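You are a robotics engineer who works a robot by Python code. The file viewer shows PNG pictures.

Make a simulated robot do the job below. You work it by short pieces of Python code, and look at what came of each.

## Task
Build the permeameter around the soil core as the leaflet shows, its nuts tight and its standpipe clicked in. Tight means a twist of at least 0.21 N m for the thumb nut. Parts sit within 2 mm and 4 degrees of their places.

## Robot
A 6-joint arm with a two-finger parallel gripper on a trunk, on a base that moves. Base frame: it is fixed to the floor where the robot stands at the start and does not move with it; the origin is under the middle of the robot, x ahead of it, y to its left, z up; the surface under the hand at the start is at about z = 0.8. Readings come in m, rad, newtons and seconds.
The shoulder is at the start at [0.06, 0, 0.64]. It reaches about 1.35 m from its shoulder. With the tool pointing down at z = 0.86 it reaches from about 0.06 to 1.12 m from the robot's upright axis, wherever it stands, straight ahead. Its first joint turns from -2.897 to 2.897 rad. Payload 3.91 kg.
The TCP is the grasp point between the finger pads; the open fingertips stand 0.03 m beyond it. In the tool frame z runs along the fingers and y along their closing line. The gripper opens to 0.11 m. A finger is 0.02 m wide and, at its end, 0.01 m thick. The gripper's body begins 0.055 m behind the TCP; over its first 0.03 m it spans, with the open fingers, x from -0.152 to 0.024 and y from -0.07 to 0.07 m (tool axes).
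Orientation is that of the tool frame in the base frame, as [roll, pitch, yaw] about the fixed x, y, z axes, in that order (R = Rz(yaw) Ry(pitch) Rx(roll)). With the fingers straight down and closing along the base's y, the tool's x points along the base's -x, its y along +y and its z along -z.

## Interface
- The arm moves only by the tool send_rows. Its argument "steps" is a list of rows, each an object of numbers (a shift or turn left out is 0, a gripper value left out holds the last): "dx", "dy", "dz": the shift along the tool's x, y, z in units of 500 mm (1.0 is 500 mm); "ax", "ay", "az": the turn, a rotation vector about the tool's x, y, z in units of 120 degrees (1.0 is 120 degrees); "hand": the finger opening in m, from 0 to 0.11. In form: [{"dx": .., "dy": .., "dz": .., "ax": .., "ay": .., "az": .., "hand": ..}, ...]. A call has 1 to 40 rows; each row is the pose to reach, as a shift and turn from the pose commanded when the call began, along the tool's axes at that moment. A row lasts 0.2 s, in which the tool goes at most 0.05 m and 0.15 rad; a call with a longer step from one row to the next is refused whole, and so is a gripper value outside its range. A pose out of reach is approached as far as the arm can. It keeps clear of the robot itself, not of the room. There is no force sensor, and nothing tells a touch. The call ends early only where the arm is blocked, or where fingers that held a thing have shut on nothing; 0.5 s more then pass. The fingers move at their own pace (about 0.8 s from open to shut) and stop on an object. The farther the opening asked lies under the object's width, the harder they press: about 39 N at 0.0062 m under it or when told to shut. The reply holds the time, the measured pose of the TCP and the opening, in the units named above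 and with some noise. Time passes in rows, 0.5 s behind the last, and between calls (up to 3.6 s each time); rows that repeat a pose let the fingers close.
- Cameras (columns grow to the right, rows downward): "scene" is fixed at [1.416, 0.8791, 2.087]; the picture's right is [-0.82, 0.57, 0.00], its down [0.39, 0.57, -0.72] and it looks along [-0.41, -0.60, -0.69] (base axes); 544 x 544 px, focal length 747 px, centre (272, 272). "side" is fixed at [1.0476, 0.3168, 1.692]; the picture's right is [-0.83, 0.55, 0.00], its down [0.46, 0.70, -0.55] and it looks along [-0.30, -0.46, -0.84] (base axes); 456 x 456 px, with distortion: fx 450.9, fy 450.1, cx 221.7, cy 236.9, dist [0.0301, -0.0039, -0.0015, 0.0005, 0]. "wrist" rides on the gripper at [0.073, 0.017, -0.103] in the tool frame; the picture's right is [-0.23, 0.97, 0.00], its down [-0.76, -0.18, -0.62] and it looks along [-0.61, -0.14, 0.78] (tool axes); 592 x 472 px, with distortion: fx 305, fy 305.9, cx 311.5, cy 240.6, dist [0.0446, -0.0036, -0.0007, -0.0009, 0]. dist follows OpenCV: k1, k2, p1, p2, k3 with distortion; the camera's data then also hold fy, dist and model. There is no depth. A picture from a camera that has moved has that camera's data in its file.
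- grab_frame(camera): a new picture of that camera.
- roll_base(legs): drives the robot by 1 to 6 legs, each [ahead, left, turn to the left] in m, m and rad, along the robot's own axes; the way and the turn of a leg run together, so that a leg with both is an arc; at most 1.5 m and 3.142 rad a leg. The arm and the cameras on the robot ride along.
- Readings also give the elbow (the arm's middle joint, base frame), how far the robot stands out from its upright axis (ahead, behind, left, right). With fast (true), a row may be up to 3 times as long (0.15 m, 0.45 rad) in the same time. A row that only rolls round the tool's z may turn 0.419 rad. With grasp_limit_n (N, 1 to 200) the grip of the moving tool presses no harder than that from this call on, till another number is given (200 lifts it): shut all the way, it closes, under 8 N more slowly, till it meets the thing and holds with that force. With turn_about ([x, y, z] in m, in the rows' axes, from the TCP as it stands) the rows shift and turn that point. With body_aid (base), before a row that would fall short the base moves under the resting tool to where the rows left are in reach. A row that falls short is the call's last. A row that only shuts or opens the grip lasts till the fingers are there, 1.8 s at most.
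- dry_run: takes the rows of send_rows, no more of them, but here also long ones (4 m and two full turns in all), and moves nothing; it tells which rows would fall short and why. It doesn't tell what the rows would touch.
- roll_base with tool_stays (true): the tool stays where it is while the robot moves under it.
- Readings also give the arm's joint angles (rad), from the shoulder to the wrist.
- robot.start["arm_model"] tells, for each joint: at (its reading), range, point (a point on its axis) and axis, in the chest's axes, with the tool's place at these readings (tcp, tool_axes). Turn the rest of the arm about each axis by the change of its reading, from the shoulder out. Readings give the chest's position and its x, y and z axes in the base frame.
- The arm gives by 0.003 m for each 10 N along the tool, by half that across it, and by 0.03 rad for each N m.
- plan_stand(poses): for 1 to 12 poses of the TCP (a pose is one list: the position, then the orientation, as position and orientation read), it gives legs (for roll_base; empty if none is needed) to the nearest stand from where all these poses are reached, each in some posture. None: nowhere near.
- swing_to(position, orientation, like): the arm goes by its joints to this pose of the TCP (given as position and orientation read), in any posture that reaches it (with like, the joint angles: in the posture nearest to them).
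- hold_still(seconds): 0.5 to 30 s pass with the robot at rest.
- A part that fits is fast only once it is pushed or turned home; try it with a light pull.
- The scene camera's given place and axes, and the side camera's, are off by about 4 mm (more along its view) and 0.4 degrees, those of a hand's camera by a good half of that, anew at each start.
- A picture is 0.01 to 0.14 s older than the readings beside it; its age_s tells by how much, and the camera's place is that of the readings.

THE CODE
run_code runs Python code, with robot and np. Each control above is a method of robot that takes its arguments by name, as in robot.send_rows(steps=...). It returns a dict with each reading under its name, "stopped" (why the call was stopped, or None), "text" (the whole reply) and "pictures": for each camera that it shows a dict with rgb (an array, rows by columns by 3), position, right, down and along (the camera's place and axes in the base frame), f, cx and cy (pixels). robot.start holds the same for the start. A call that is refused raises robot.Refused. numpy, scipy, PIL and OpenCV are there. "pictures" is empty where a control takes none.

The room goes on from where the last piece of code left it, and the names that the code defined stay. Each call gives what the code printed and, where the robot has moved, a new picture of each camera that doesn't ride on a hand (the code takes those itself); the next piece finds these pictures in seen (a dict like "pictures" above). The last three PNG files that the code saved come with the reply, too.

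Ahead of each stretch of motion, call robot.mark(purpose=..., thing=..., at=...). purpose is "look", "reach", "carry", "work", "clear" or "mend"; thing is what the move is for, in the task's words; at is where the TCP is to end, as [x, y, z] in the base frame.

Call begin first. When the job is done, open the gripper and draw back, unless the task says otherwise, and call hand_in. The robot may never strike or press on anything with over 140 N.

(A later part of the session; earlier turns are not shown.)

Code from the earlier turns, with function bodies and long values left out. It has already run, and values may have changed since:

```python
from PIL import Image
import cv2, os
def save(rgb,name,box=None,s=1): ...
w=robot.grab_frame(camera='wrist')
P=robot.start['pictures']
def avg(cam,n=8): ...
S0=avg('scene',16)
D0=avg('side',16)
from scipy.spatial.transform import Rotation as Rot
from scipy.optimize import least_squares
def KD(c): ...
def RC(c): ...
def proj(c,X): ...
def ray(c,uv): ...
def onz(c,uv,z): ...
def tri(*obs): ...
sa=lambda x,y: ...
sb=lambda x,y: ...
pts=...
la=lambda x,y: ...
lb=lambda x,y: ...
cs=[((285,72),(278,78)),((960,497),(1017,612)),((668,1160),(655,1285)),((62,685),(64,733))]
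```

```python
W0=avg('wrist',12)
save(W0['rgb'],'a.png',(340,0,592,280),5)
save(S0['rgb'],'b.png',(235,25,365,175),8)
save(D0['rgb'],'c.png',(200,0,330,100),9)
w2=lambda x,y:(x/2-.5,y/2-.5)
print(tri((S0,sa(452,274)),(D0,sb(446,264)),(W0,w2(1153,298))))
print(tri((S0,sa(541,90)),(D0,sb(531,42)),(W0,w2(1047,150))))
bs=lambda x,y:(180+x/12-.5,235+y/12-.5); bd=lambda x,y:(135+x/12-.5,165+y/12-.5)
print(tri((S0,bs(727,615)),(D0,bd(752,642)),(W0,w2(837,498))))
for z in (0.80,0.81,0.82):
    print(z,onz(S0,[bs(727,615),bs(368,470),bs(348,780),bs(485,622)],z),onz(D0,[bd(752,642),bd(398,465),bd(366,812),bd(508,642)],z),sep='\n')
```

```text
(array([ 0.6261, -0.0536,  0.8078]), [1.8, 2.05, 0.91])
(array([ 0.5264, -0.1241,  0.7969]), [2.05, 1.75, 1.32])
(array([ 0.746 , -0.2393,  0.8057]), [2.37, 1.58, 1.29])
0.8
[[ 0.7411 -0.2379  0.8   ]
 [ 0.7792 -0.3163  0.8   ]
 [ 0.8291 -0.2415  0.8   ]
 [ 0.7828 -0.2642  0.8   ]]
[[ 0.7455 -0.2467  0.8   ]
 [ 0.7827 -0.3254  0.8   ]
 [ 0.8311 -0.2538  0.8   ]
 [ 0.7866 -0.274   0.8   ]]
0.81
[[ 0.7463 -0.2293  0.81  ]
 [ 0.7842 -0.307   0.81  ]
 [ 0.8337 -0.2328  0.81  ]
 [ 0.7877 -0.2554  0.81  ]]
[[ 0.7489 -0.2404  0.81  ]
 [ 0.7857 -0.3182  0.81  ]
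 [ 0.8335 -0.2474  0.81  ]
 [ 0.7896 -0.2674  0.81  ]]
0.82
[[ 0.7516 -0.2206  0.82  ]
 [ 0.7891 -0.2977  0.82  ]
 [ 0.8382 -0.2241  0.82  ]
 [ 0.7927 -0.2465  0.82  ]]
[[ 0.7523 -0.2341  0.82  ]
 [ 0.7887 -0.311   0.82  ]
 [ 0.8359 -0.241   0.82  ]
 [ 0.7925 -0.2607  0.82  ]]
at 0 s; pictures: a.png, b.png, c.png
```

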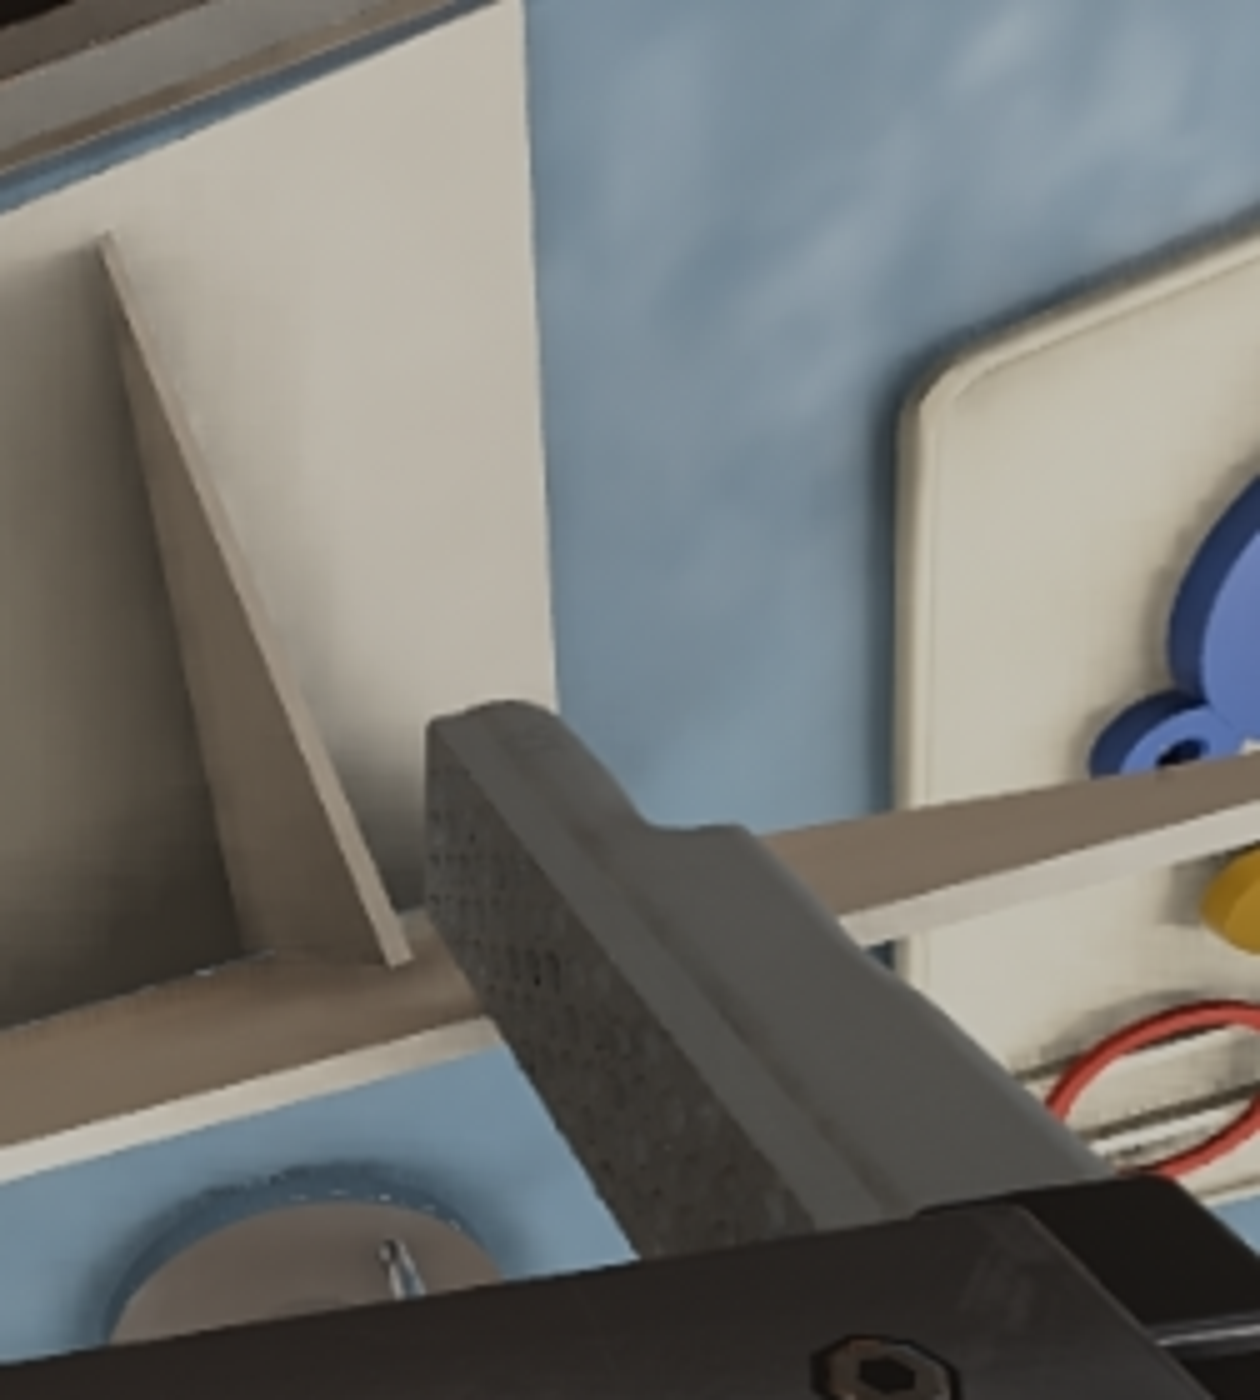

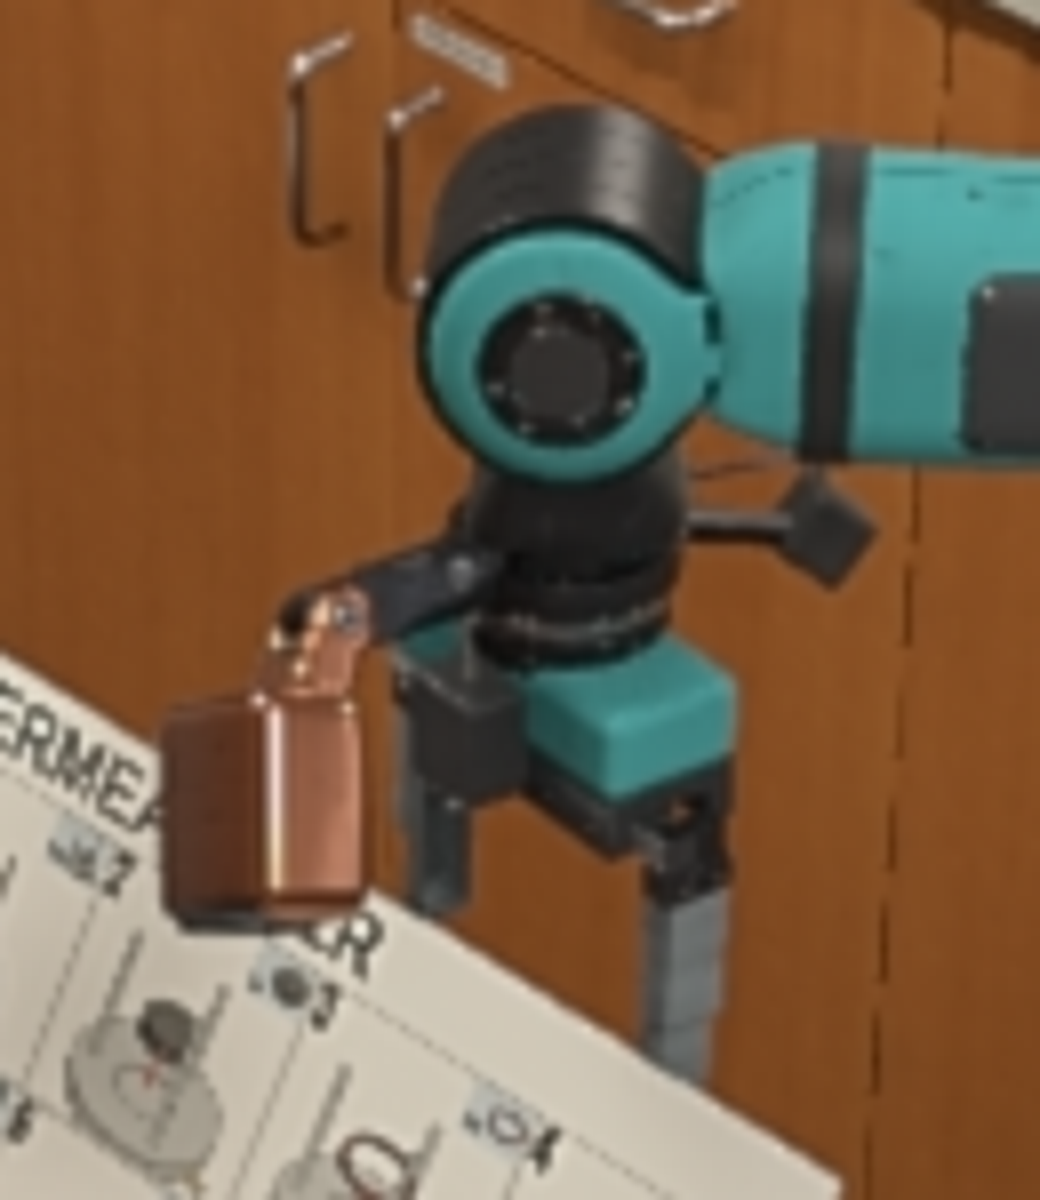

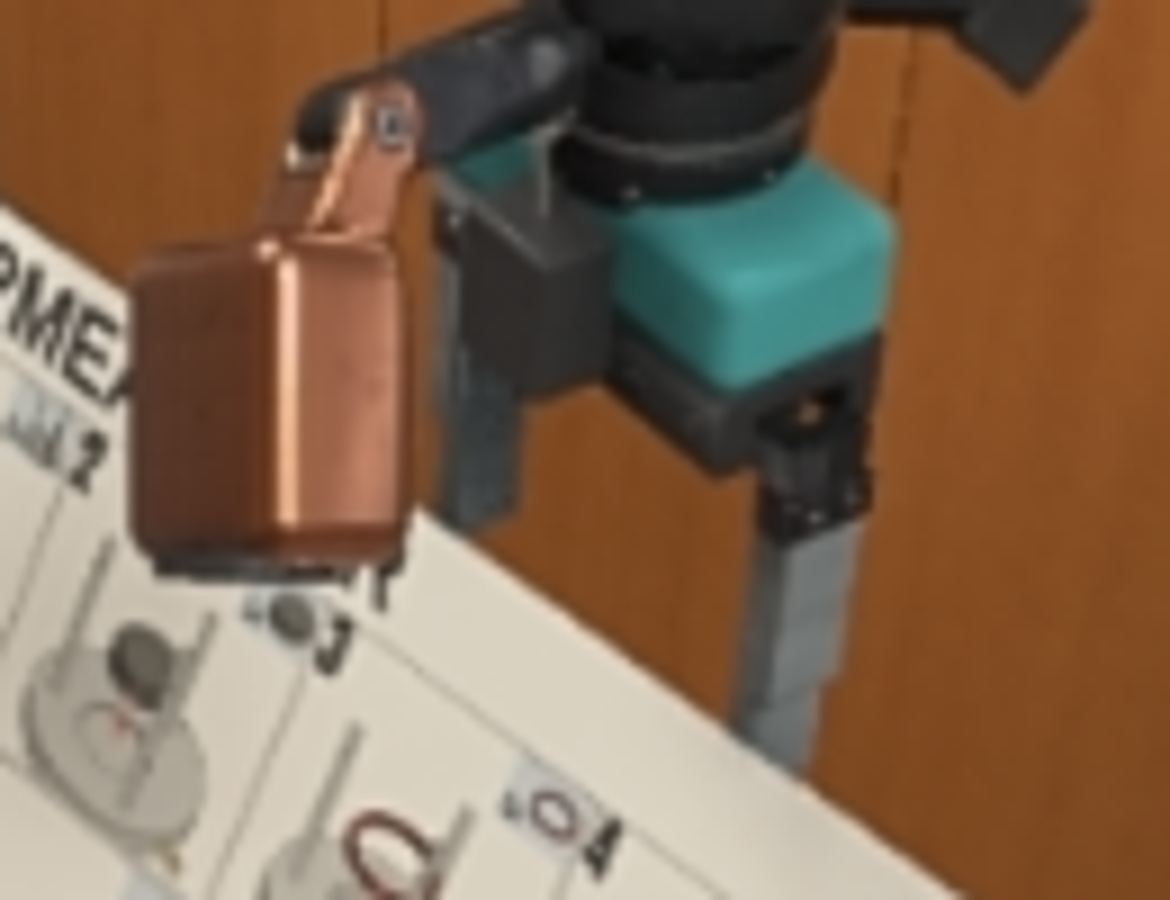

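```python
v=ray(W0,[w2(1184,338),w2(0,650)]); n=np.cross(v[0],v[1]); 
for c,f,i in((S0,la,0),(D0,lb,1)):
    for q in cs[:2]:
        r=ray(c,f(*q[i]))[0]; t=n@(W0['position']-c['position'])/(n@r); print(c['position']+t*r)
    for q in cs[2:]: print(onz(c,f(*q[i]),0.79))
zs={'capport':.83,'lugA':.81,'lugB':.81,'lugC':.81,'nut1':.815,'nut2':.815,'nut3':.815,'core':.85,'pipe':.95,'stoneA':.81,'stoneB':.81,'tube':.86,'ring1':.81,'ring2':.81}
for k,z in zs.items(): print(k,onz(S0,sa(*pts[k][0]),z),onz(D0,sb(*pts[k][1]),z))
# rod height
for c,f,ft,tp in((S0,bs,(727,615),(716,262)),(D0,bd,(752,642),(735,332))):
    X=onz(c,f(*ft),.806)[0]
    r=least_squares(lambda h:proj(c,X+[0,0,h[0]])[0]-f(*tp),[.1]);print(r.x,r.fun)
```

```text
[ 0.528  -0.6183  1.0539]
[ 0.484  -0.1972  1.0589]
[[ 0.6267 -0.1839  0.79  ]]
[[ 0.6748 -0.5994  0.79  ]]
[ 0.5273 -0.6282  1.0561]
[ 0.4842 -0.2062  1.0598]
[[ 0.6291 -0.1939  0.79  ]]
[[ 0.6755 -0.6143  0.79  ]]
capport [[ 0.5895 -0.0145  0.83  ]] [[ 0.5925 -0.0218  0.83  ]]
lugA [[ 0.6265 -0.0474  0.81  ]] [[ 0.6285 -0.0573  0.81  ]]
lugB [[ 0.5425 -0.0247  0.81  ]] [[ 0.5442 -0.0331  0.81  ]]
lugC [[0.6035 0.0356 0.81  ]] [[0.6071 0.028  0.81  ]]
nut1 [[ 0.6745 -0.0103  0.815 ]] [[ 0.6774 -0.0193  0.815 ]]
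nut2 [[0.6612 0.0413 0.815 ]] [[0.6643 0.0325 0.815 ]]
nut3 [[0.4959 0.1882 0.815 ]] [[0.5005 0.182  0.815 ]]
core [[0.5887 0.0922 0.85  ]] [[0.5927 0.0858 0.85  ]]
pipe [[0.5299 0.0848 0.95  ]] [[0.534  0.0832 0.95  ]]
stoneA [[0.559  0.1856 0.81  ]] [[0.5626 0.1786 0.81  ]]
stoneB [[0.6673 0.2262 0.81  ]] [[0.6714 0.2187 0.81  ]]
tube [[0.6811 0.1451 0.86  ]] [[0.6857 0.139  0.86  ]]
ring1 [[ 0.7367 -0.0185  0.81  ]] [[ 0.74   -0.0271  0.81  ]]
ring2 [[0.7216 0.065  0.81  ]] [[0.7252 0.0562 0.81  ]]
[0.0971] [-0.2998  0.0124]
[0.0989] [-0.6156  0.0486]
at 0 s; pictures: none, as the robot has not moved
```

```python
ps=[robot.grab_frame(camera='wrist')['pictures']['wrist'] for i in range(6)]
print(np.array([np.r_[p['position'],p['along']] for p in ps]))
def Rtool(yaw,tilt=0.):
    # yaw: heading of the tool's x (deg); tilt: body leans toward the tool's +x (deg)
    a=np.radians(yaw); x=np.array([np.cos(a),np.sin(a),0]); z=np.array([0,0,-1.]); R=np.c_[x,np.cross(z,x),z]
    return R@Rot.from_euler('y',-np.radians(tilt)).as_matrix()
print(Rtool(180,6))
CMD=dict(p=np.array(robot.start['position']),yaw=180.,tilt=0.,hand=0.11)
def plan(wps,v=0.045,w=7.5,blend=0.04,acc=3):
    # wps: list of (pos,yaw,tilt,hand); None keeps the last value. Corners are rounded.
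    Q=[np.r_[CMD['p'],CMD['yaw'],CMD['tilt'],CMD['hand']]]
    for wp in wps:
        wp=list(wp)+[None]*(4-len(wp)); q=Q[-1].copy()
        if wp[0] is not None: q[:3]=wp[0]
        for i in(1,2,3):
            if wp[i] is not None: q[2+i]=wp[i]
        Q.append(q)
    pts_=[Q[0]]
    for i in range(1,len(Q)-1):
        a,b,c=Q[i-1:i+2]; la_=np.linalg.norm((b-a)[:3]); lb_=np.linalg.norm((c-b)[:3])
        s=b+(a-b)*min(.5,blend/max(la_,1e-9)); e=b+(c-b)*min(.5,blend/max(lb_,1e-9))
        for t in np.linspace(0,1,12): pts_.append((1-t)**2*s+2*t*(1-t)*b+t*t*e)
    pts_.append(Q[-1]); pts_=np.array(pts_); d=np.diff(pts_,axis=0)
    cost=np.maximum(np.linalg.norm(d[:,:3],axis=1)/v,np.hypot(d[:,3],d[:,4])/w)+1e-9
    s=np.r_[0,np.cumsum(cost)]; n=1
    while True:
        k=np.arange(n); sp=np.minimum(1,np.minimum(k+1,n-k)/acc)
        if sp.sum()>=s[-1]: break
        n+=1
    u=np.cumsum(sp)/sp.sum()*s[-1]
    return np.array([np.interp(u,s,pts_[:,j]) for j in range(6)]).T
def rows_of(T):
    R0=Rtool(CMD['yaw'],CMD['tilt']); out=[]
    for q in T:
        d=R0.T@(q[:3]-CMD['p'])/0.5; r=Rot.from_matrix(R0.T@Rtool(q[3],q[4])).as_rotvec()/np.radians(120)
        out.append(dict(dx=float(d[0]),dy=float(d[1]),dz=float(d[2]),ax=float(r[0]),ay=float(r[1]),az=float(r[2]),hand=float(np.clip(q[5],0,.11))))
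    return out
LOG=[]
def Rm(r): return Rot.from_euler('xyz',r['orientation']).as_matrix()
def report(r):
    e=Rot.from_matrix(Rm(r)@Rtool(CMD['yaw'],CMD['tilt']).T).as_rotvec()
    print('t',r['time_s'],'pos',r['position'],'err mm',((np.array(r['position'])-CMD['p'])*1e3).round(1),'rot err',e.round(4),'w',r['width'],'q',r['joint angles'],'stopped',r['stopped'])
def run(T,**kw):
    global last
    for i in range(0,len(T),40):
        t=T[i:i+40]; r=robot.send_rows(steps=rows_of(t),**kw); q=t[-1]
        CMD.update(p=q[:3].copy(),yaw=q[3],tilt=q[4],hand=q[5]); last=r; LOG.append((dict(CMD),{k:v for k,v in r.items() if k!='pictures'})); report(r)
        if r['stopped']: print(r['text']); raise RuntimeError('stopped')
    return r
def go(wps,v=0.045,w=7.5,blend=0.04,acc=3,**kw): return run(plan(wps,v,w,blend,acc),**kw)
T=plan([([0.470,-0.351,1.135],),([0.60,-0.08,1.12],170,2),([0.63,0.0,1.05],165,3)],blend=.03)
print(T); print(robot.dry_run(steps=rows_of(T)))
```

```text
[[ 0.4042 -0.3337  1.1802  0.6054 -0.1426 -0.7831]
 [ 0.4042 -0.3337  1.1802  0.6054 -0.1426 -0.7831]
 [ 0.4042 -0.3337  1.1802  0.6054 -0.1426 -0.7831]
 [ 0.4042 -0.3337  1.1802  0.6054 -0.1426 -0.7831]
 [ 0.4042 -0.3337  1.1802  0.6054 -0.1426 -0.7831]
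 [ 0.4042 -0.3337  1.1802  0.6054 -0.1426 -0.7831]]
[[-0.9945  0.      0.1045]
 [ 0.      1.     -0.    ]
 [-0.1045  0.     -0.9945]]
[[  0.4768  -0.3512   1.0913 180.       0.       0.11  ]
 [  0.4733  -0.3494   1.1185 179.939    0.0122   0.11  ]
 [  0.4861  -0.3174   1.1331 178.76     0.248    0.11  ]
 [  0.504   -0.2802   1.1311 177.3864   0.5227   0.11  ]
 [  0.5218  -0.2429   1.129  176.0128   0.7974   0.11  ]
 [  0.5397  -0.2057   1.127  174.6391   1.0722   0.11  ]
 [  0.5575  -0.1685   1.1249 173.2655   1.3469   0.11  ]
 [  0.5754  -0.1313   1.1228 171.8919   1.6216   0.11  ]
 [  0.5931  -0.0941   1.1197 170.4856   1.9029   0.11  ]
 [  0.6075  -0.0599   1.1023 168.7422   2.2516   0.11  ]
 [  0.6188  -0.0299   1.0762 166.8713   2.6257   0.11  ]
 [  0.6263  -0.01     1.0587 165.6238   2.8752   0.11  ]
 [  0.63     0.       1.05   165.       3.       0.11  ]]
{'stopped': None, 'text': 'every row is in reach', 'every row is in reach': '', 'pictures': {}}
at 0 s; pictures: scene, side
```

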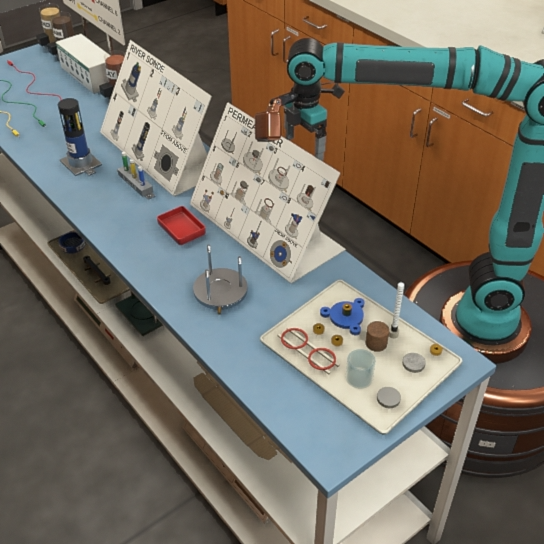

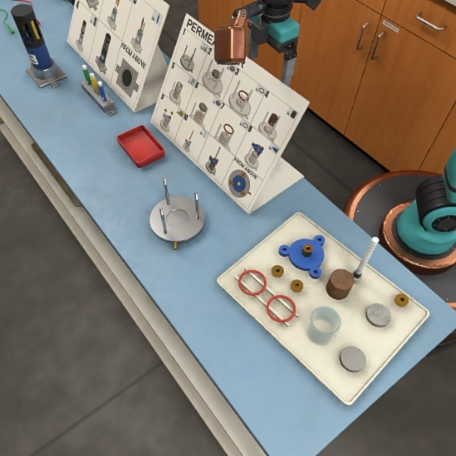

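```python
V={}
def snap(name,n=8,show=True,s=2):
    c=avg('wrist',n); c['cmd']=dict(CMD); c['tcp']=np.array(last['position']); c['Rt']=Rm(last); c['width']=last['width']; c['q']=last['joint angles']; V[name]=c
    if show: save(c['rgb'],'w.png',s=s)
    return c
last=robot.start; snap('v0',show=False)
robot.mark(purpose='reach',thing='lower porous stone',at=[0.67,0.222,0.83])
go([([0.470,-0.351,1.135],),([0.54,-0.10,1.12],172,2,.10),([0.575,0.02,1.06],166,3,.09)],blend=.03)
print(last['text'])
snap('v1')
```

```text
t 3.8 pos [0.5751, 0.0178, 1.0605] err mm [ 0.1 -2.2  0.5] rot err [-0.0005  0.0005 -0.0013] w 0.0899 q [-0.042, -0.155, 0.0, 1.747, -0.016, 1.497, 0.29] stopped None
time_s: 3.8
position: [0.5751, 0.0178, 1.0605]
orientation: [-3.141, 0.052, 2.896]
width: 0.0899
joint angles: [-0.042, -0.155, 0.0, 1.747, -0.016, 1.497, 0.29]
elbow: [0.0156, -0.0023, 1.2324]
joints allow a turn about the tool's z of: [2.618, -3.142]
robot x, y, heading: [0.0024, -0.0001, 0.001]
stands out: [0.734, 0.305, 0.305, 0.305]
chest position: [0.0626, -0.0005, 0.64]
chest axes: [[1.0, 0.0, -0.0023], [0.0, 1.0, -0.0001], [0.0023, 0.0001, 1.0]]
at 4 s; pictures: scene, side, w.png
```

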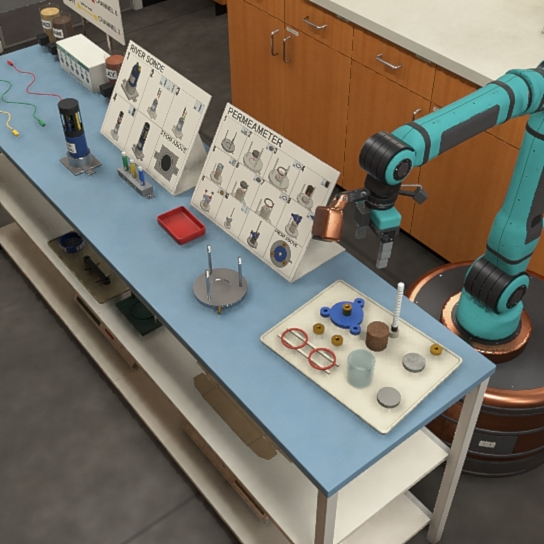

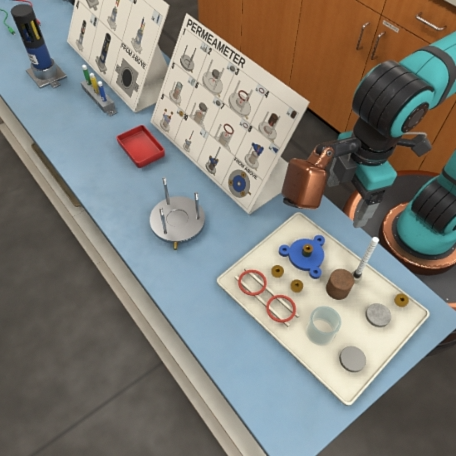

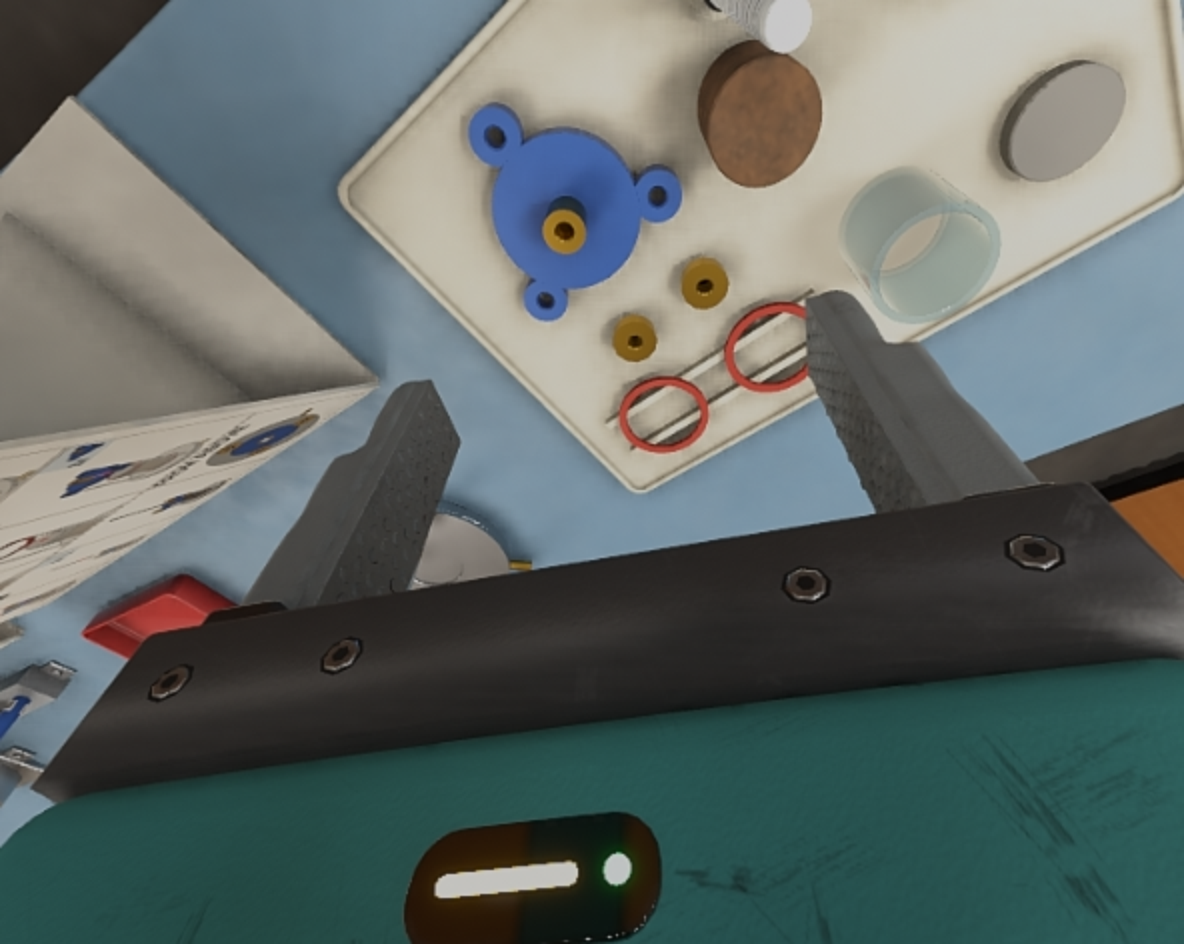

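```python
o1={'capport':(564,231),'lugA':(545,301),'lugB':(494,137),'lugC':(659,196),'nut1':(635,342),'nut2':(706,286),'core':(765,119),'pipe':(787,20),'stoneB':(1067,121),'tube':(937,264),'ring1':(664,414),'trayN':(339,190),'trayW':(638,492)}
for k,uv in o1.items(): print(k,*tri((S0,sa(*pts[k][0])),(D0,sb(*pts[k][1])),(V['v1'],w2(*uv))))
S1=avg('scene',8);D1=avg('side',8)
go([([0.625,0.16,0.99],156,5,.08)])
snap('v2')
```

```text
capport [ 0.5904 -0.0209  0.8282] [2.3, 0.86, 3.55]
lugA [ 0.626  -0.0567  0.8065] [2.7, 0.97, 3.56]
lugB [ 0.5408 -0.0339  0.8047] [2.27, 0.61, 4.39]
lugC [0.6041 0.0287 0.8066] [2.38, 0.99, 3.47]
nut1 [ 0.6738 -0.0198  0.81  ] [2.62, 0.92, 3.4]
nut2 [0.6609 0.0328 0.8101] [2.5, 1.08, 3.08]
core [0.5874 0.0856 0.8436] [1.77, 1.17, 2.18]
pipe [0.5377 0.0868 0.9567] [1.75, 0.99, 5.14]
stoneB [0.6687 0.221  0.8072] [2.34, 1.57, 2.86]
tube [0.6829 0.1404 0.8579] [2.19, 1.36, 2.47]
ring1 [ 0.7362 -0.028   0.8046] [2.53, 1.02, 2.83]
trayN [ 0.5254 -0.1266  0.7957] [2.53, 1.12, 3.44]
trayW [ 0.7975 -0.0773  0.7996] [2.92, 1.03, 3.35]
t 5.4 pos [0.624, 0.1603, 0.9917] err mm [-1.   0.3  1.7] rot err [-0.005   0.0025 -0.0012] w 0.0805 q [-0.298, -0.04, 0.0, 1.761, -0.063, 1.356, 0.73] stopped None
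at 5 s; pictures: scene, side, w.png
```

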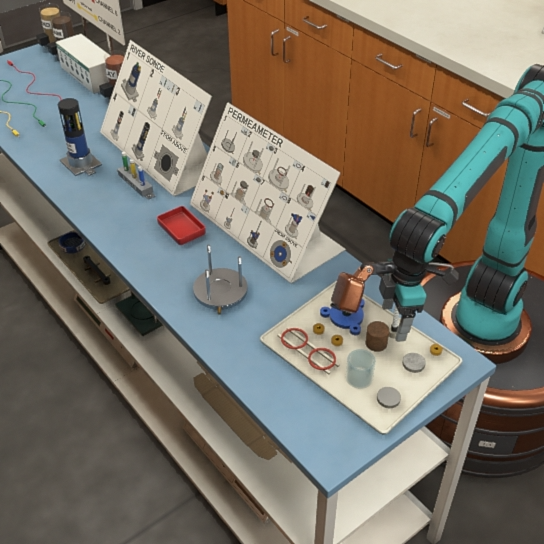

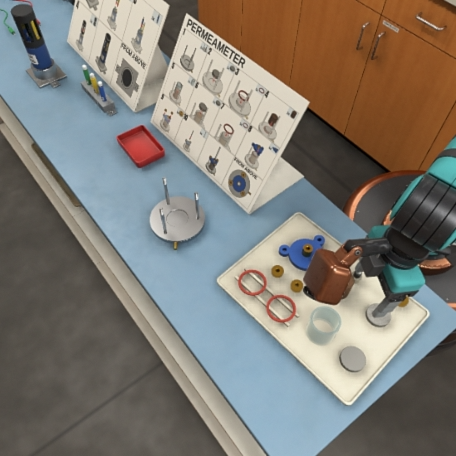

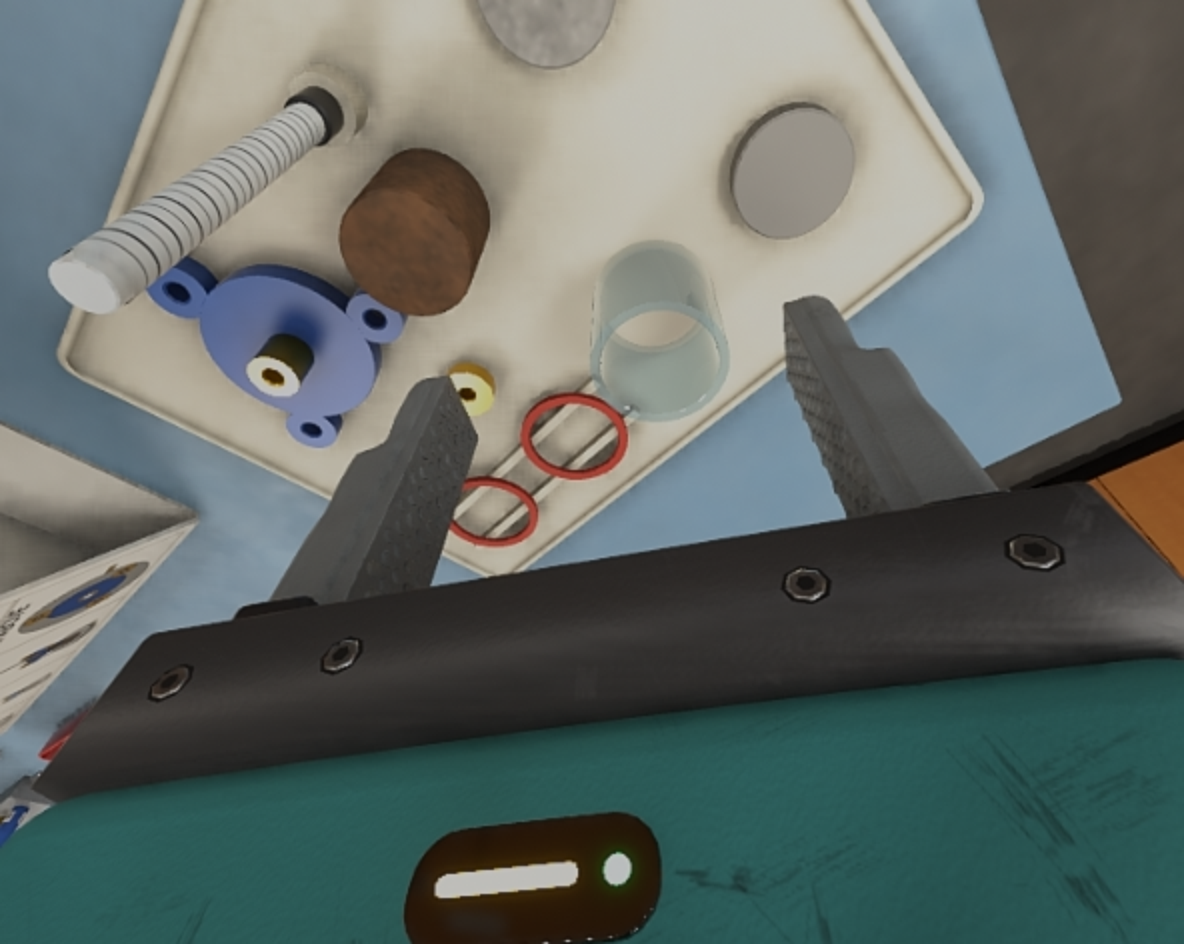

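```python
c=robot.grab_frame(camera='wrist'); print(c['text']); c=c['pictures']['wrist']
print(c['position'],V['v2']['position'],c['along'],V['v2']['along'])
print(np.abs(c['rgb'].astype(float)-V['v2']['rgb']).mean())
for k in V:
    c=V[k]; print(k,c['Rt'].T@(c['position']-c['tcp']),(RC(c)@c['Rt']).ravel())
def overlay(c,polys,name,box=None,s=3,cols=None):
    if box is None: box=(0,0,c['rgb'].shape[1],c['rgb'].shape[0])
    im=np.clip(c['rgb'][box[1]:box[3],box[0]:box[2]],0,255).astype(np.uint8)
    im=np.ascontiguousarray(cv2.resize(im,None,fx=s,fy=s,interpolation=cv2.INTER_CUBIC))
    for i,uv in enumerate(polys):
        q=((np.array(uv)+.5-box[:2])*s-.5)
        col=(0,255,0) if cols is None else cols[i]
        if len(q)==1: cv2.drawMarker(im,tuple(int(round(x)) for x in q[0]),col,cv2.MARKER_CROSS,9,1)
        else: cv2.polylines(im,[np.round(q*16).astype(np.int32)],False,col,1,cv2.LINE_AA,4)
    Image.fromarray(im).save(name)
def fingers(c):
    out=[]
    for sg in(-1,1):
        y=sg*c['width']/2
        P_=np.array([[.01,y,-.04],[.01,y,.03],[-.01,y,.03],[-.01,y,-.04]])
        out.append(proj(c,c['tcp']+P_@c['Rt'].T))
        P_=np.array([[.01,y,.03],[.01,y+sg*.01,.03],[.01,y+sg*.01,.0]])
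        out.append(proj(c,c['tcp']+P_@c['Rt'].T))
    return out
overlay(V['v2'],fingers(V['v2']),'a.png',(120,170,260,320),8)
overlay(V['v2'],fingers(V['v2']),'b.png',(370,130,510,280),8)
```

```text
taken
[0.556  0.2105 1.0881] [0.556  0.2105 1.0881] [ 0.5547 -0.4069 -0.7259] [ 0.5547 -0.4069 -0.7259]
3.047967127614903
v0 [ 0.0749  0.0177 -0.1023] [-0.2289  0.9734  0.0017 -0.7611 -0.1779 -0.6237 -0.6069 -0.1441  0.7816]
v1 [ 0.0737  0.0176 -0.1026] [-0.2281  0.9736  0.0015 -0.7622 -0.1776 -0.6225 -0.6059 -0.1431  0.7826]
v2 [ 0.0739  0.0176 -0.1033] [-0.2256  0.9742  0.0009 -0.7623 -0.176  -0.6229 -0.6066 -0.1412  0.7823]
at 5 s; pictures: a.png, b.png
```

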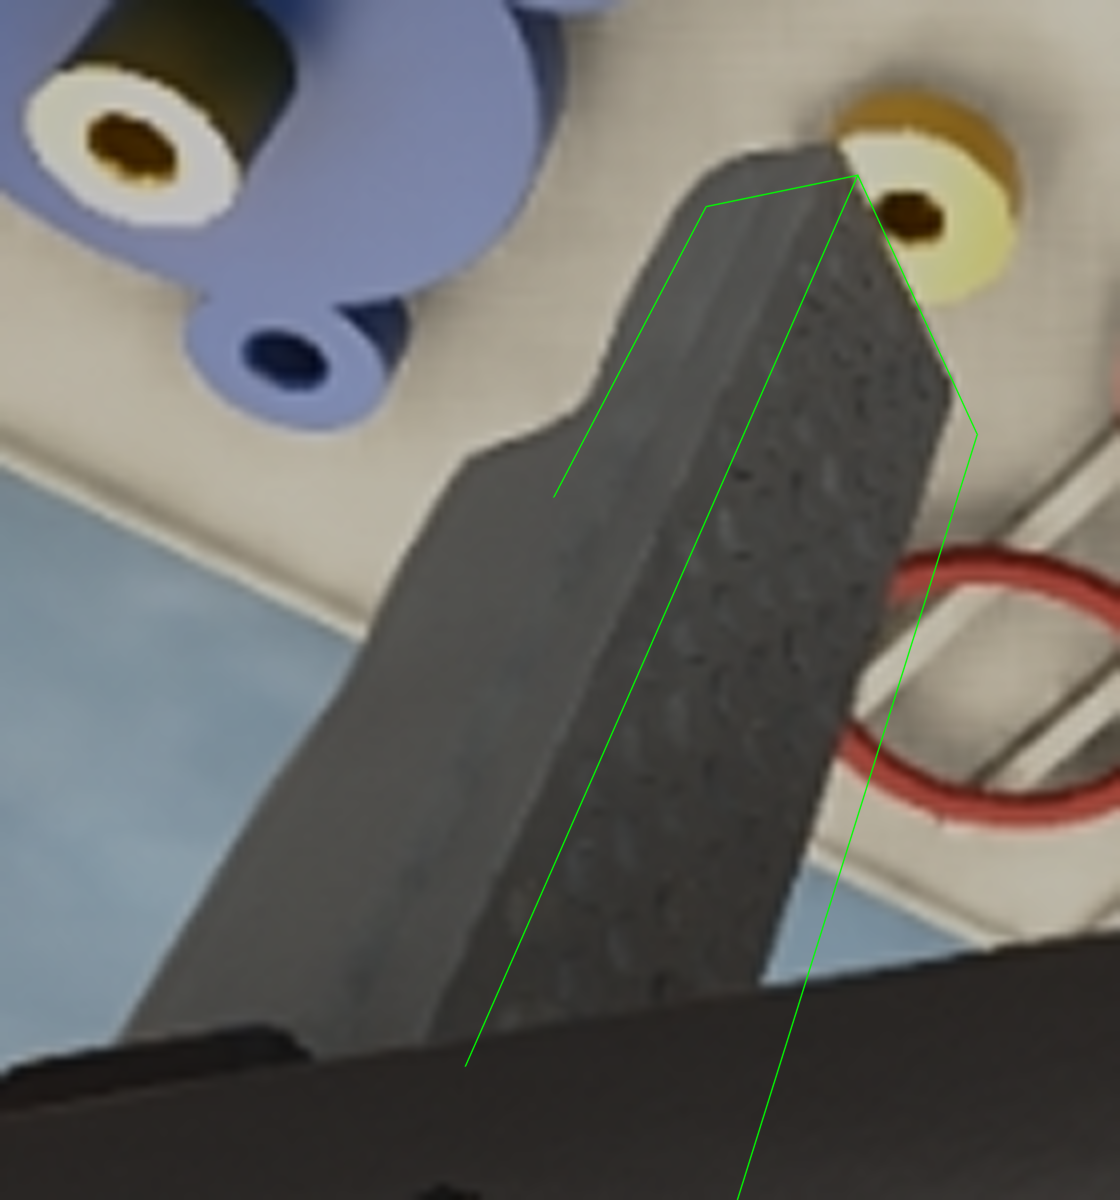

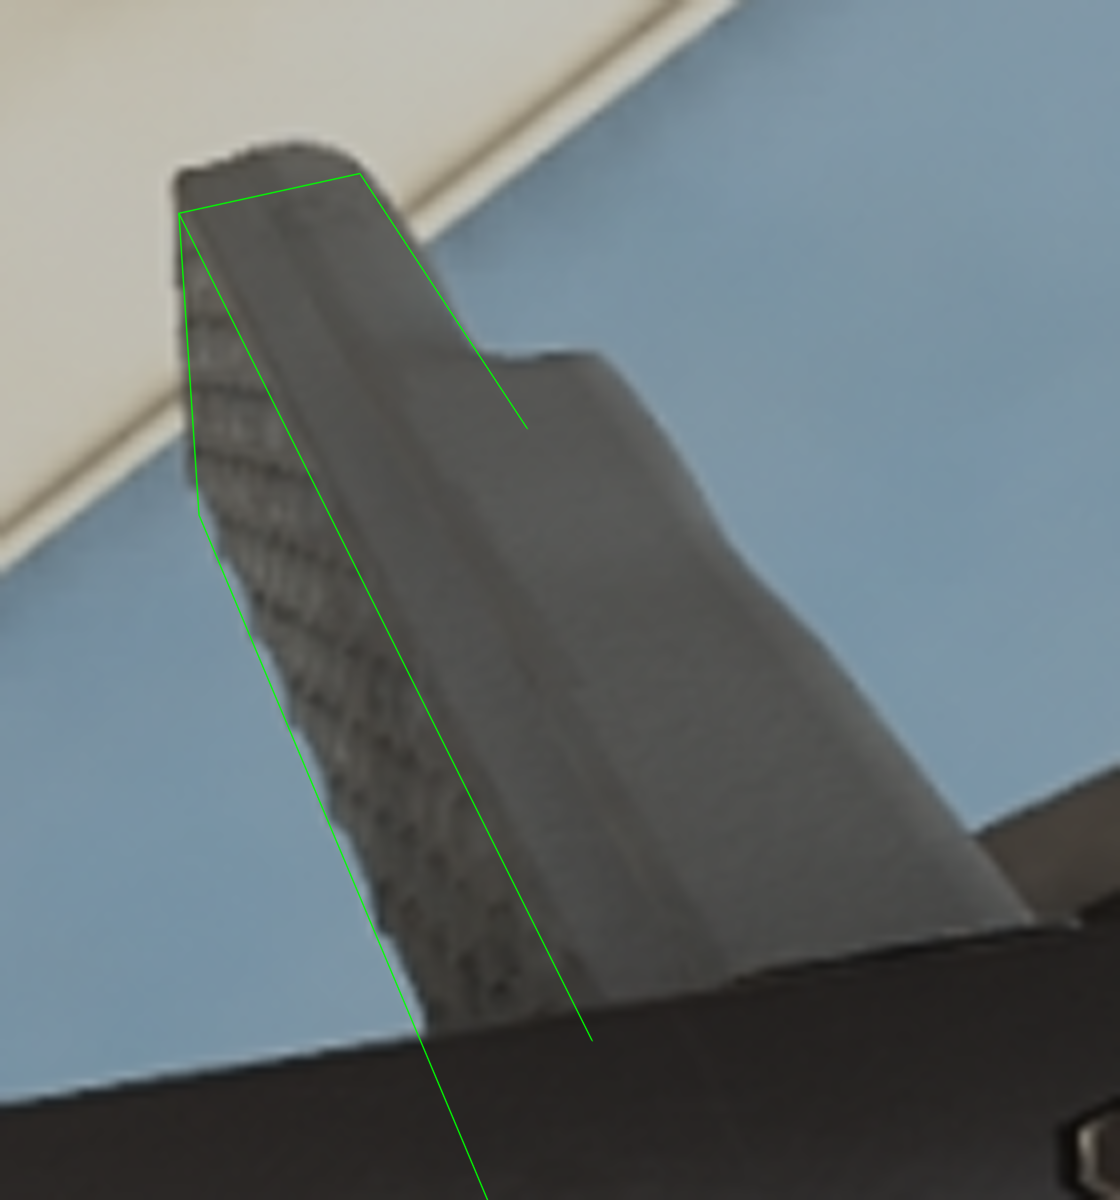

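```python
print(tri((V['v1'],w2(1067,121)),(V['v2'],w2(794,173))), tri((V['v1'],w2(937,264)),(V['v2'],w2(660,361))))
go([([0.662,0.224,0.895],147,6,.072)])
snap('v3')
```

```text
(array([0.6702, 0.2195, 0.8083]), [0.02, 0.02]) (array([0.6828, 0.1384, 0.8601]), [0.49, 0.56])
t 6.9 pos [0.6617, 0.2243, 0.8945] err mm [-0.3  0.3 -0.5] rot err [ 0.001   0.0026 -0.0027] w 0.0729 q [-0.386, 0.077, 0.0, 1.81, -0.091, 1.196, 0.995] stopped None
at 7 s; pictures: scene, side, w.png
```

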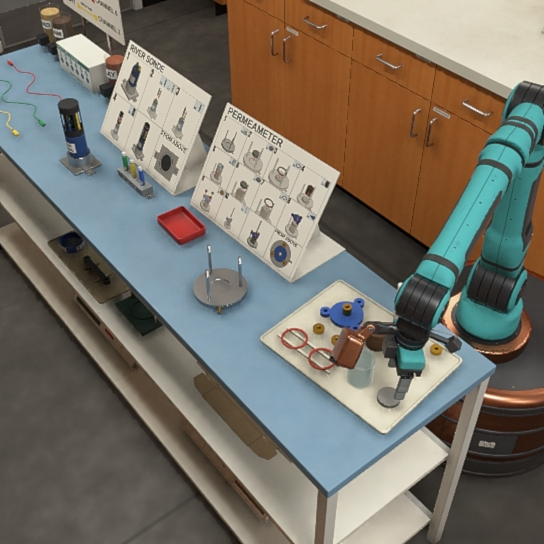

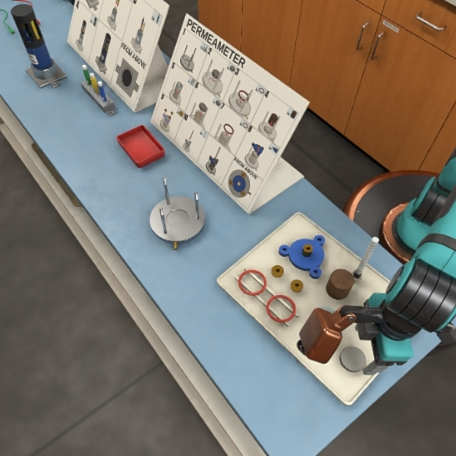

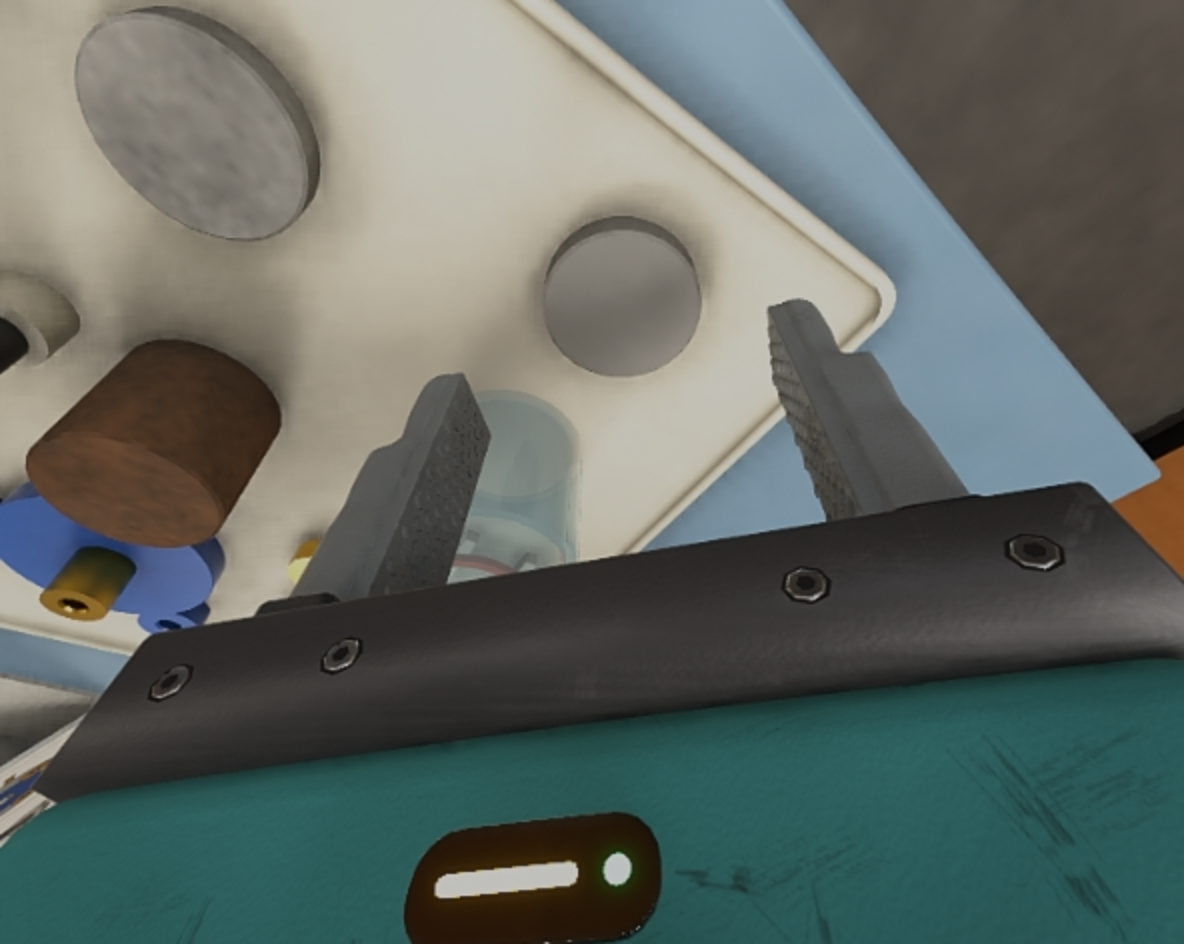

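```python
from scipy.ndimage import map_coordinates
def nominal():
    global tN,RN
    tN=np.mean([c['Rt'].T@(c['position']-c['tcp']) for c in V.values()],0)
    RN=Rot.from_matrix([RC(c)@c['Rt'] for c in V.values()]).mean().as_matrix()
nominal(); print(tN)
def toolpose(c):
    R=RC(c).T@RN; return c['position']-R@tN,R
PAR={'mount':np.zeros(6)}
def cam(k,P=None):
    P=P or PAR; c=V[k]; d=dict(c)
    if 'tcp' in c:
        p,R=toolpose(c); e=P.get('e_'+k,np.zeros(6)); p=p+e[:3]; R=Rot.from_rotvec(e[3:]).as_matrix()@R
        m=P['mount']; Rc=RN@Rot.from_rotvec(m[3:]).as_matrix().T@R.T
        d.update(position=p+R@(tN+m[:3]),tp=p,tR=R)
    else:
        m=P[c['name']]; Rc=RC(c)@Rot.from_rotvec(m[3:]).as_matrix().T; d.update(position=c['position']+m[:3])
    d.update(right=Rc[0],down=Rc[1],along=Rc[2]); return d
def circ(c,r,th): return np.c_[c[0]+r*np.cos(th),c[1]+r*np.sin(th),np.full(len(th),c[2])]
def gmask(k):
    c=cam(k); m=np.ones(c['rgb'].shape[:2],np.uint8)
    if 'tcp' in c:
        cv2.fillPoly(m,[np.int32([[0,395],[14,392],[72,314],[545,238],[592,280],[592,472],[0,472]])],0)
        for sg in(-1,1):
            y=c['width']/2
            for (t,z0,z1) in((.0105,.008,.0305),(.016,-.015,.009),(.019,-.06,-.012)):
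                B=np.array([[x,sg*yy,z] for x in(-.0105,.0105) for yy in(y,y+t) for z in(z0,z1)])
                cv2.fillConvexPoly(m,cv2.convexHull(np.int32(np.round(proj(c,c['tp']+B@c['tR'].T)))),0)
    m[:2]=0;m[-2:]=0;m[:,:2]=0;m[:,-2:]=0
    return cv2.erode(m,np.ones((5,5),np.uint8))
def findedge(img,uv,nrm,rad=3.,thr=6):
    s=np.arange(-rad-1,rad+1.01,.25); X=uv[:,None,:]+nrm[:,None,:]*s[None,:,None]
    pr=np.stack([map_coordinates(img[...,j],[X[...,1],X[...,0]],order=3,mode='nearest') for j in range(3)],-1)
    g=np.linalg.norm(pr[:,4:]-pr[:,:-4],axis=2); sg=s[2:-2]
    i=np.argmax(g*(1-.25*(sg/rad)**2),1); i=np.clip(i,2,len(sg)-3); a=np.arange(len(i))
    for _ in range(3): i=np.clip(i+(g[a,i+1]>g[a,i]).astype(int)-(g[a,i-1]>g[a,i]).astype(int),1,len(sg)-2)
    g0,g1,g2=g[a,i-1],g[a,i],g[a,i+1]; ok=(g1>=g0)&(g1>=g2)&(g1>thr)
    off=sg[i]+.25*np.clip(.5*(g0-g2)/np.minimum(g0-2*g1+g2,-1e-9),-1,1)
    return uv+nrm*off[:,None],ok
# a feature: (view, fn(P,cam,t)->3D points, t, use mask)
def extract(F,rad):
    out=[]; M={}
    for k,fn,t,um in F:
        c=cam(k); uv=proj(c,fn(PAR,c,t)); tg=proj(c,fn(PAR,c,t+1e-4))-uv; tg/=np.linalg.norm(tg,axis=1,keepdims=True); n=np.c_[tg[:,1],-tg[:,0]]
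        e,ok=findedge(c['rgb'],uv,n,rad); H,W_=c['rgb'].shape[:2]
        ok&=(uv[:,0]>3)&(uv[:,0]<W_-4)&(uv[:,1]>3)&(uv[:,1]<H-4)
        if um:
            if k not in M: M[k]=gmask(k)
            ok&=M[k][np.clip(uv[:,1].round().astype(int),0,H-1),np.clip(uv[:,0].round().astype(int),0,W_-1)]>0
        if ok.sum(): out.append((k,fn,t[ok],e[ok],n[ok]))
    return out
PRI={'mount':(np.zeros(6),np.r_[[.0025]*3,[.004]*3])}
def solve(F,free,rads=(4,2.5,1.5),verb=True,extra=None):
    sizes=[len(PAR[k]) for k in free]
    def unpack(x):
        P=dict(PAR); i=0
        for k,n in zip(free,sizes): P[k]=x[i:i+n]; i+=n
        return P
    for rad in rads:
        O=extract(F,rad)
        def res(x,split=False):
            P=unpack(x); C={k:cam(k,P) for k in {o[0] for o in O}}
            r=[((proj(C[k],fn(P,C[k],t))-e)*n).sum(1) for k,fn,t,e,n in O]
            if split: return r
            r=np.concatenate(r)/.3; r=np.sign(r)*np.sqrt(np.log1p(r*r))*.6
            pr=[(P[k]-PRI[k][0])/PRI[k][1] for k in free if k in PRI]
            return np.concatenate([r]+pr+([extra(P)] if extra else []))
        s=least_squares(res,np.concatenate([PAR[k] for k in free]),x_scale=1e-3,max_nfev=25); PAR.update(unpack(s.x))
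    if verb:
        sd=np.sqrt(np.abs(np.diag(np.linalg.pinv(s.jac.T@s.jac)))); i=0
        for k,n in zip(free,sizes): print(k,(PAR[k]*1e3).round(2),'+-',(sd[i:i+n]*1e3).round(2)); i+=n
        rr=res(s.x,True); d={}
        for o,r in zip(O,rr): d.setdefault(o[0],[]).append(r)
        print({k:(len(np.concatenate(v)),float(np.median(np.abs(np.concatenate(v))).round(2))) for k,v in d.items()})
    return O
def show(F,k,name,box=None,s=2):
    c=cam(k); overlay(c,[proj(c,fn(PAR,c,t)) for kk,fn,t,um in F if kk==k],name,box,s)
TH=np.linspace(0,2*np.pi,49)
def near(k,p,half=65,n=17,far=False):
    d=cam(k)['position']-np.array(p[:3]); return np.arctan2(d[1],d[0])+(np.pi if far else 0)+np.radians(np.linspace(-half,half,n))
# cylinder: x,y,ztop,r,h,(ri)
def top(k,o,t=TH,ri=3): return (k,lambda P,c,t:circ(P[o],P[o][ri],t),t,True)
def bot(k,o,half=55): return (k,lambda P,c,t:circ(P[o][:3]-[0,0,P[o][4]],P[o][3],t),near(k,PAR[o],half),True)
def fing(k):
    out=[]; PAR.setdefault('w_'+k,np.array([V[k]['width']])); PRI['w_'+k]=(np.array([V[k]['width']]),.0003)
    for sg in(-1,1):
        def L(a,b,sg=sg):
            a=np.array(a);b=np.array(b)
            def fn(P,c,t):
                X=a+(b-a)*t[:,None]; X=X+[0,P['w_'+k][0]/2,0]; X[:,1]*=sg; return c['tp']+X@c['tR'].T
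            return fn
        out+=[(k,L([.008,0,.03],[-.008,0,.03]),np.linspace(0,1,10),False),(k,L([-.01,0,.027],[-.01,0,-.005]),np.linspace(0,1,14),False),(k,L([.01,.001,.03],[.01,.004,.03]),np.linspace(0,1,4),False)]
    return out
PAR.update(stoneB=np.array([.6702,.2195,.8083,.025,.008]),stoneA=np.array([.560,.180,.8083,.025,.008]))
PAR['mount']=np.array([-.002,.001,0,0,0,0.])
FF=sum([fing(k) for k in('v0','v1','v2','v3')],[])
solve(FF,['mount']+['w_v%d'%i for i in range(4)])
show(FF,'v3','a.png',(130,130,500,310),4)
print(tri((cam('v1'),w2(1067,121)),(cam('v2'),w2(794,173)),(cam('v3'),w2(623,300))))
print(tri((cam('v1'),w2(564,231)),(cam('v2'),w2(273,377)),(cam('v3'),w2(73,604))))
print(tri((cam('v0'),w2(1153,298)),(cam('v1'),w2(545,301)),(cam('v2'),w2(311.5,429.5)),(cam('v3'),w2(168,624))))
print(onz(cam('v3'),w2(195,135),.808))
```

```text
[ 0.0739  0.0175 -0.1031]
mount [-3.52  0.31 -0.42 -0.28  1.18 -1.37] +- [0.38 0.37 0.33 1.8  3.07 1.82]
w_v0 [109.94] +- [0.19]
w_v1 [90.19] +- [0.17]
w_v2 [80.39] +- [0.16]
w_v3 [73.39] +- [0.14]
{'v0': (50, 0.14), 'v1': (55, 0.13), 'v2': (54, 0.2), 'v3': (54, 0.18)}
(array([0.6719, 0.2181, 0.8121]), [0.46, 0.68, 0.78])
(array([ 0.5938, -0.0221,  0.8377]), [0.49, 0.32, 0.62])
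(array([ 0.6279, -0.0573,  0.8153]), [2.56, 0.89, 1.01, 1.09])
[[0.5613 0.1721 0.808 ]]
at 7 s; pictures: a.png
```

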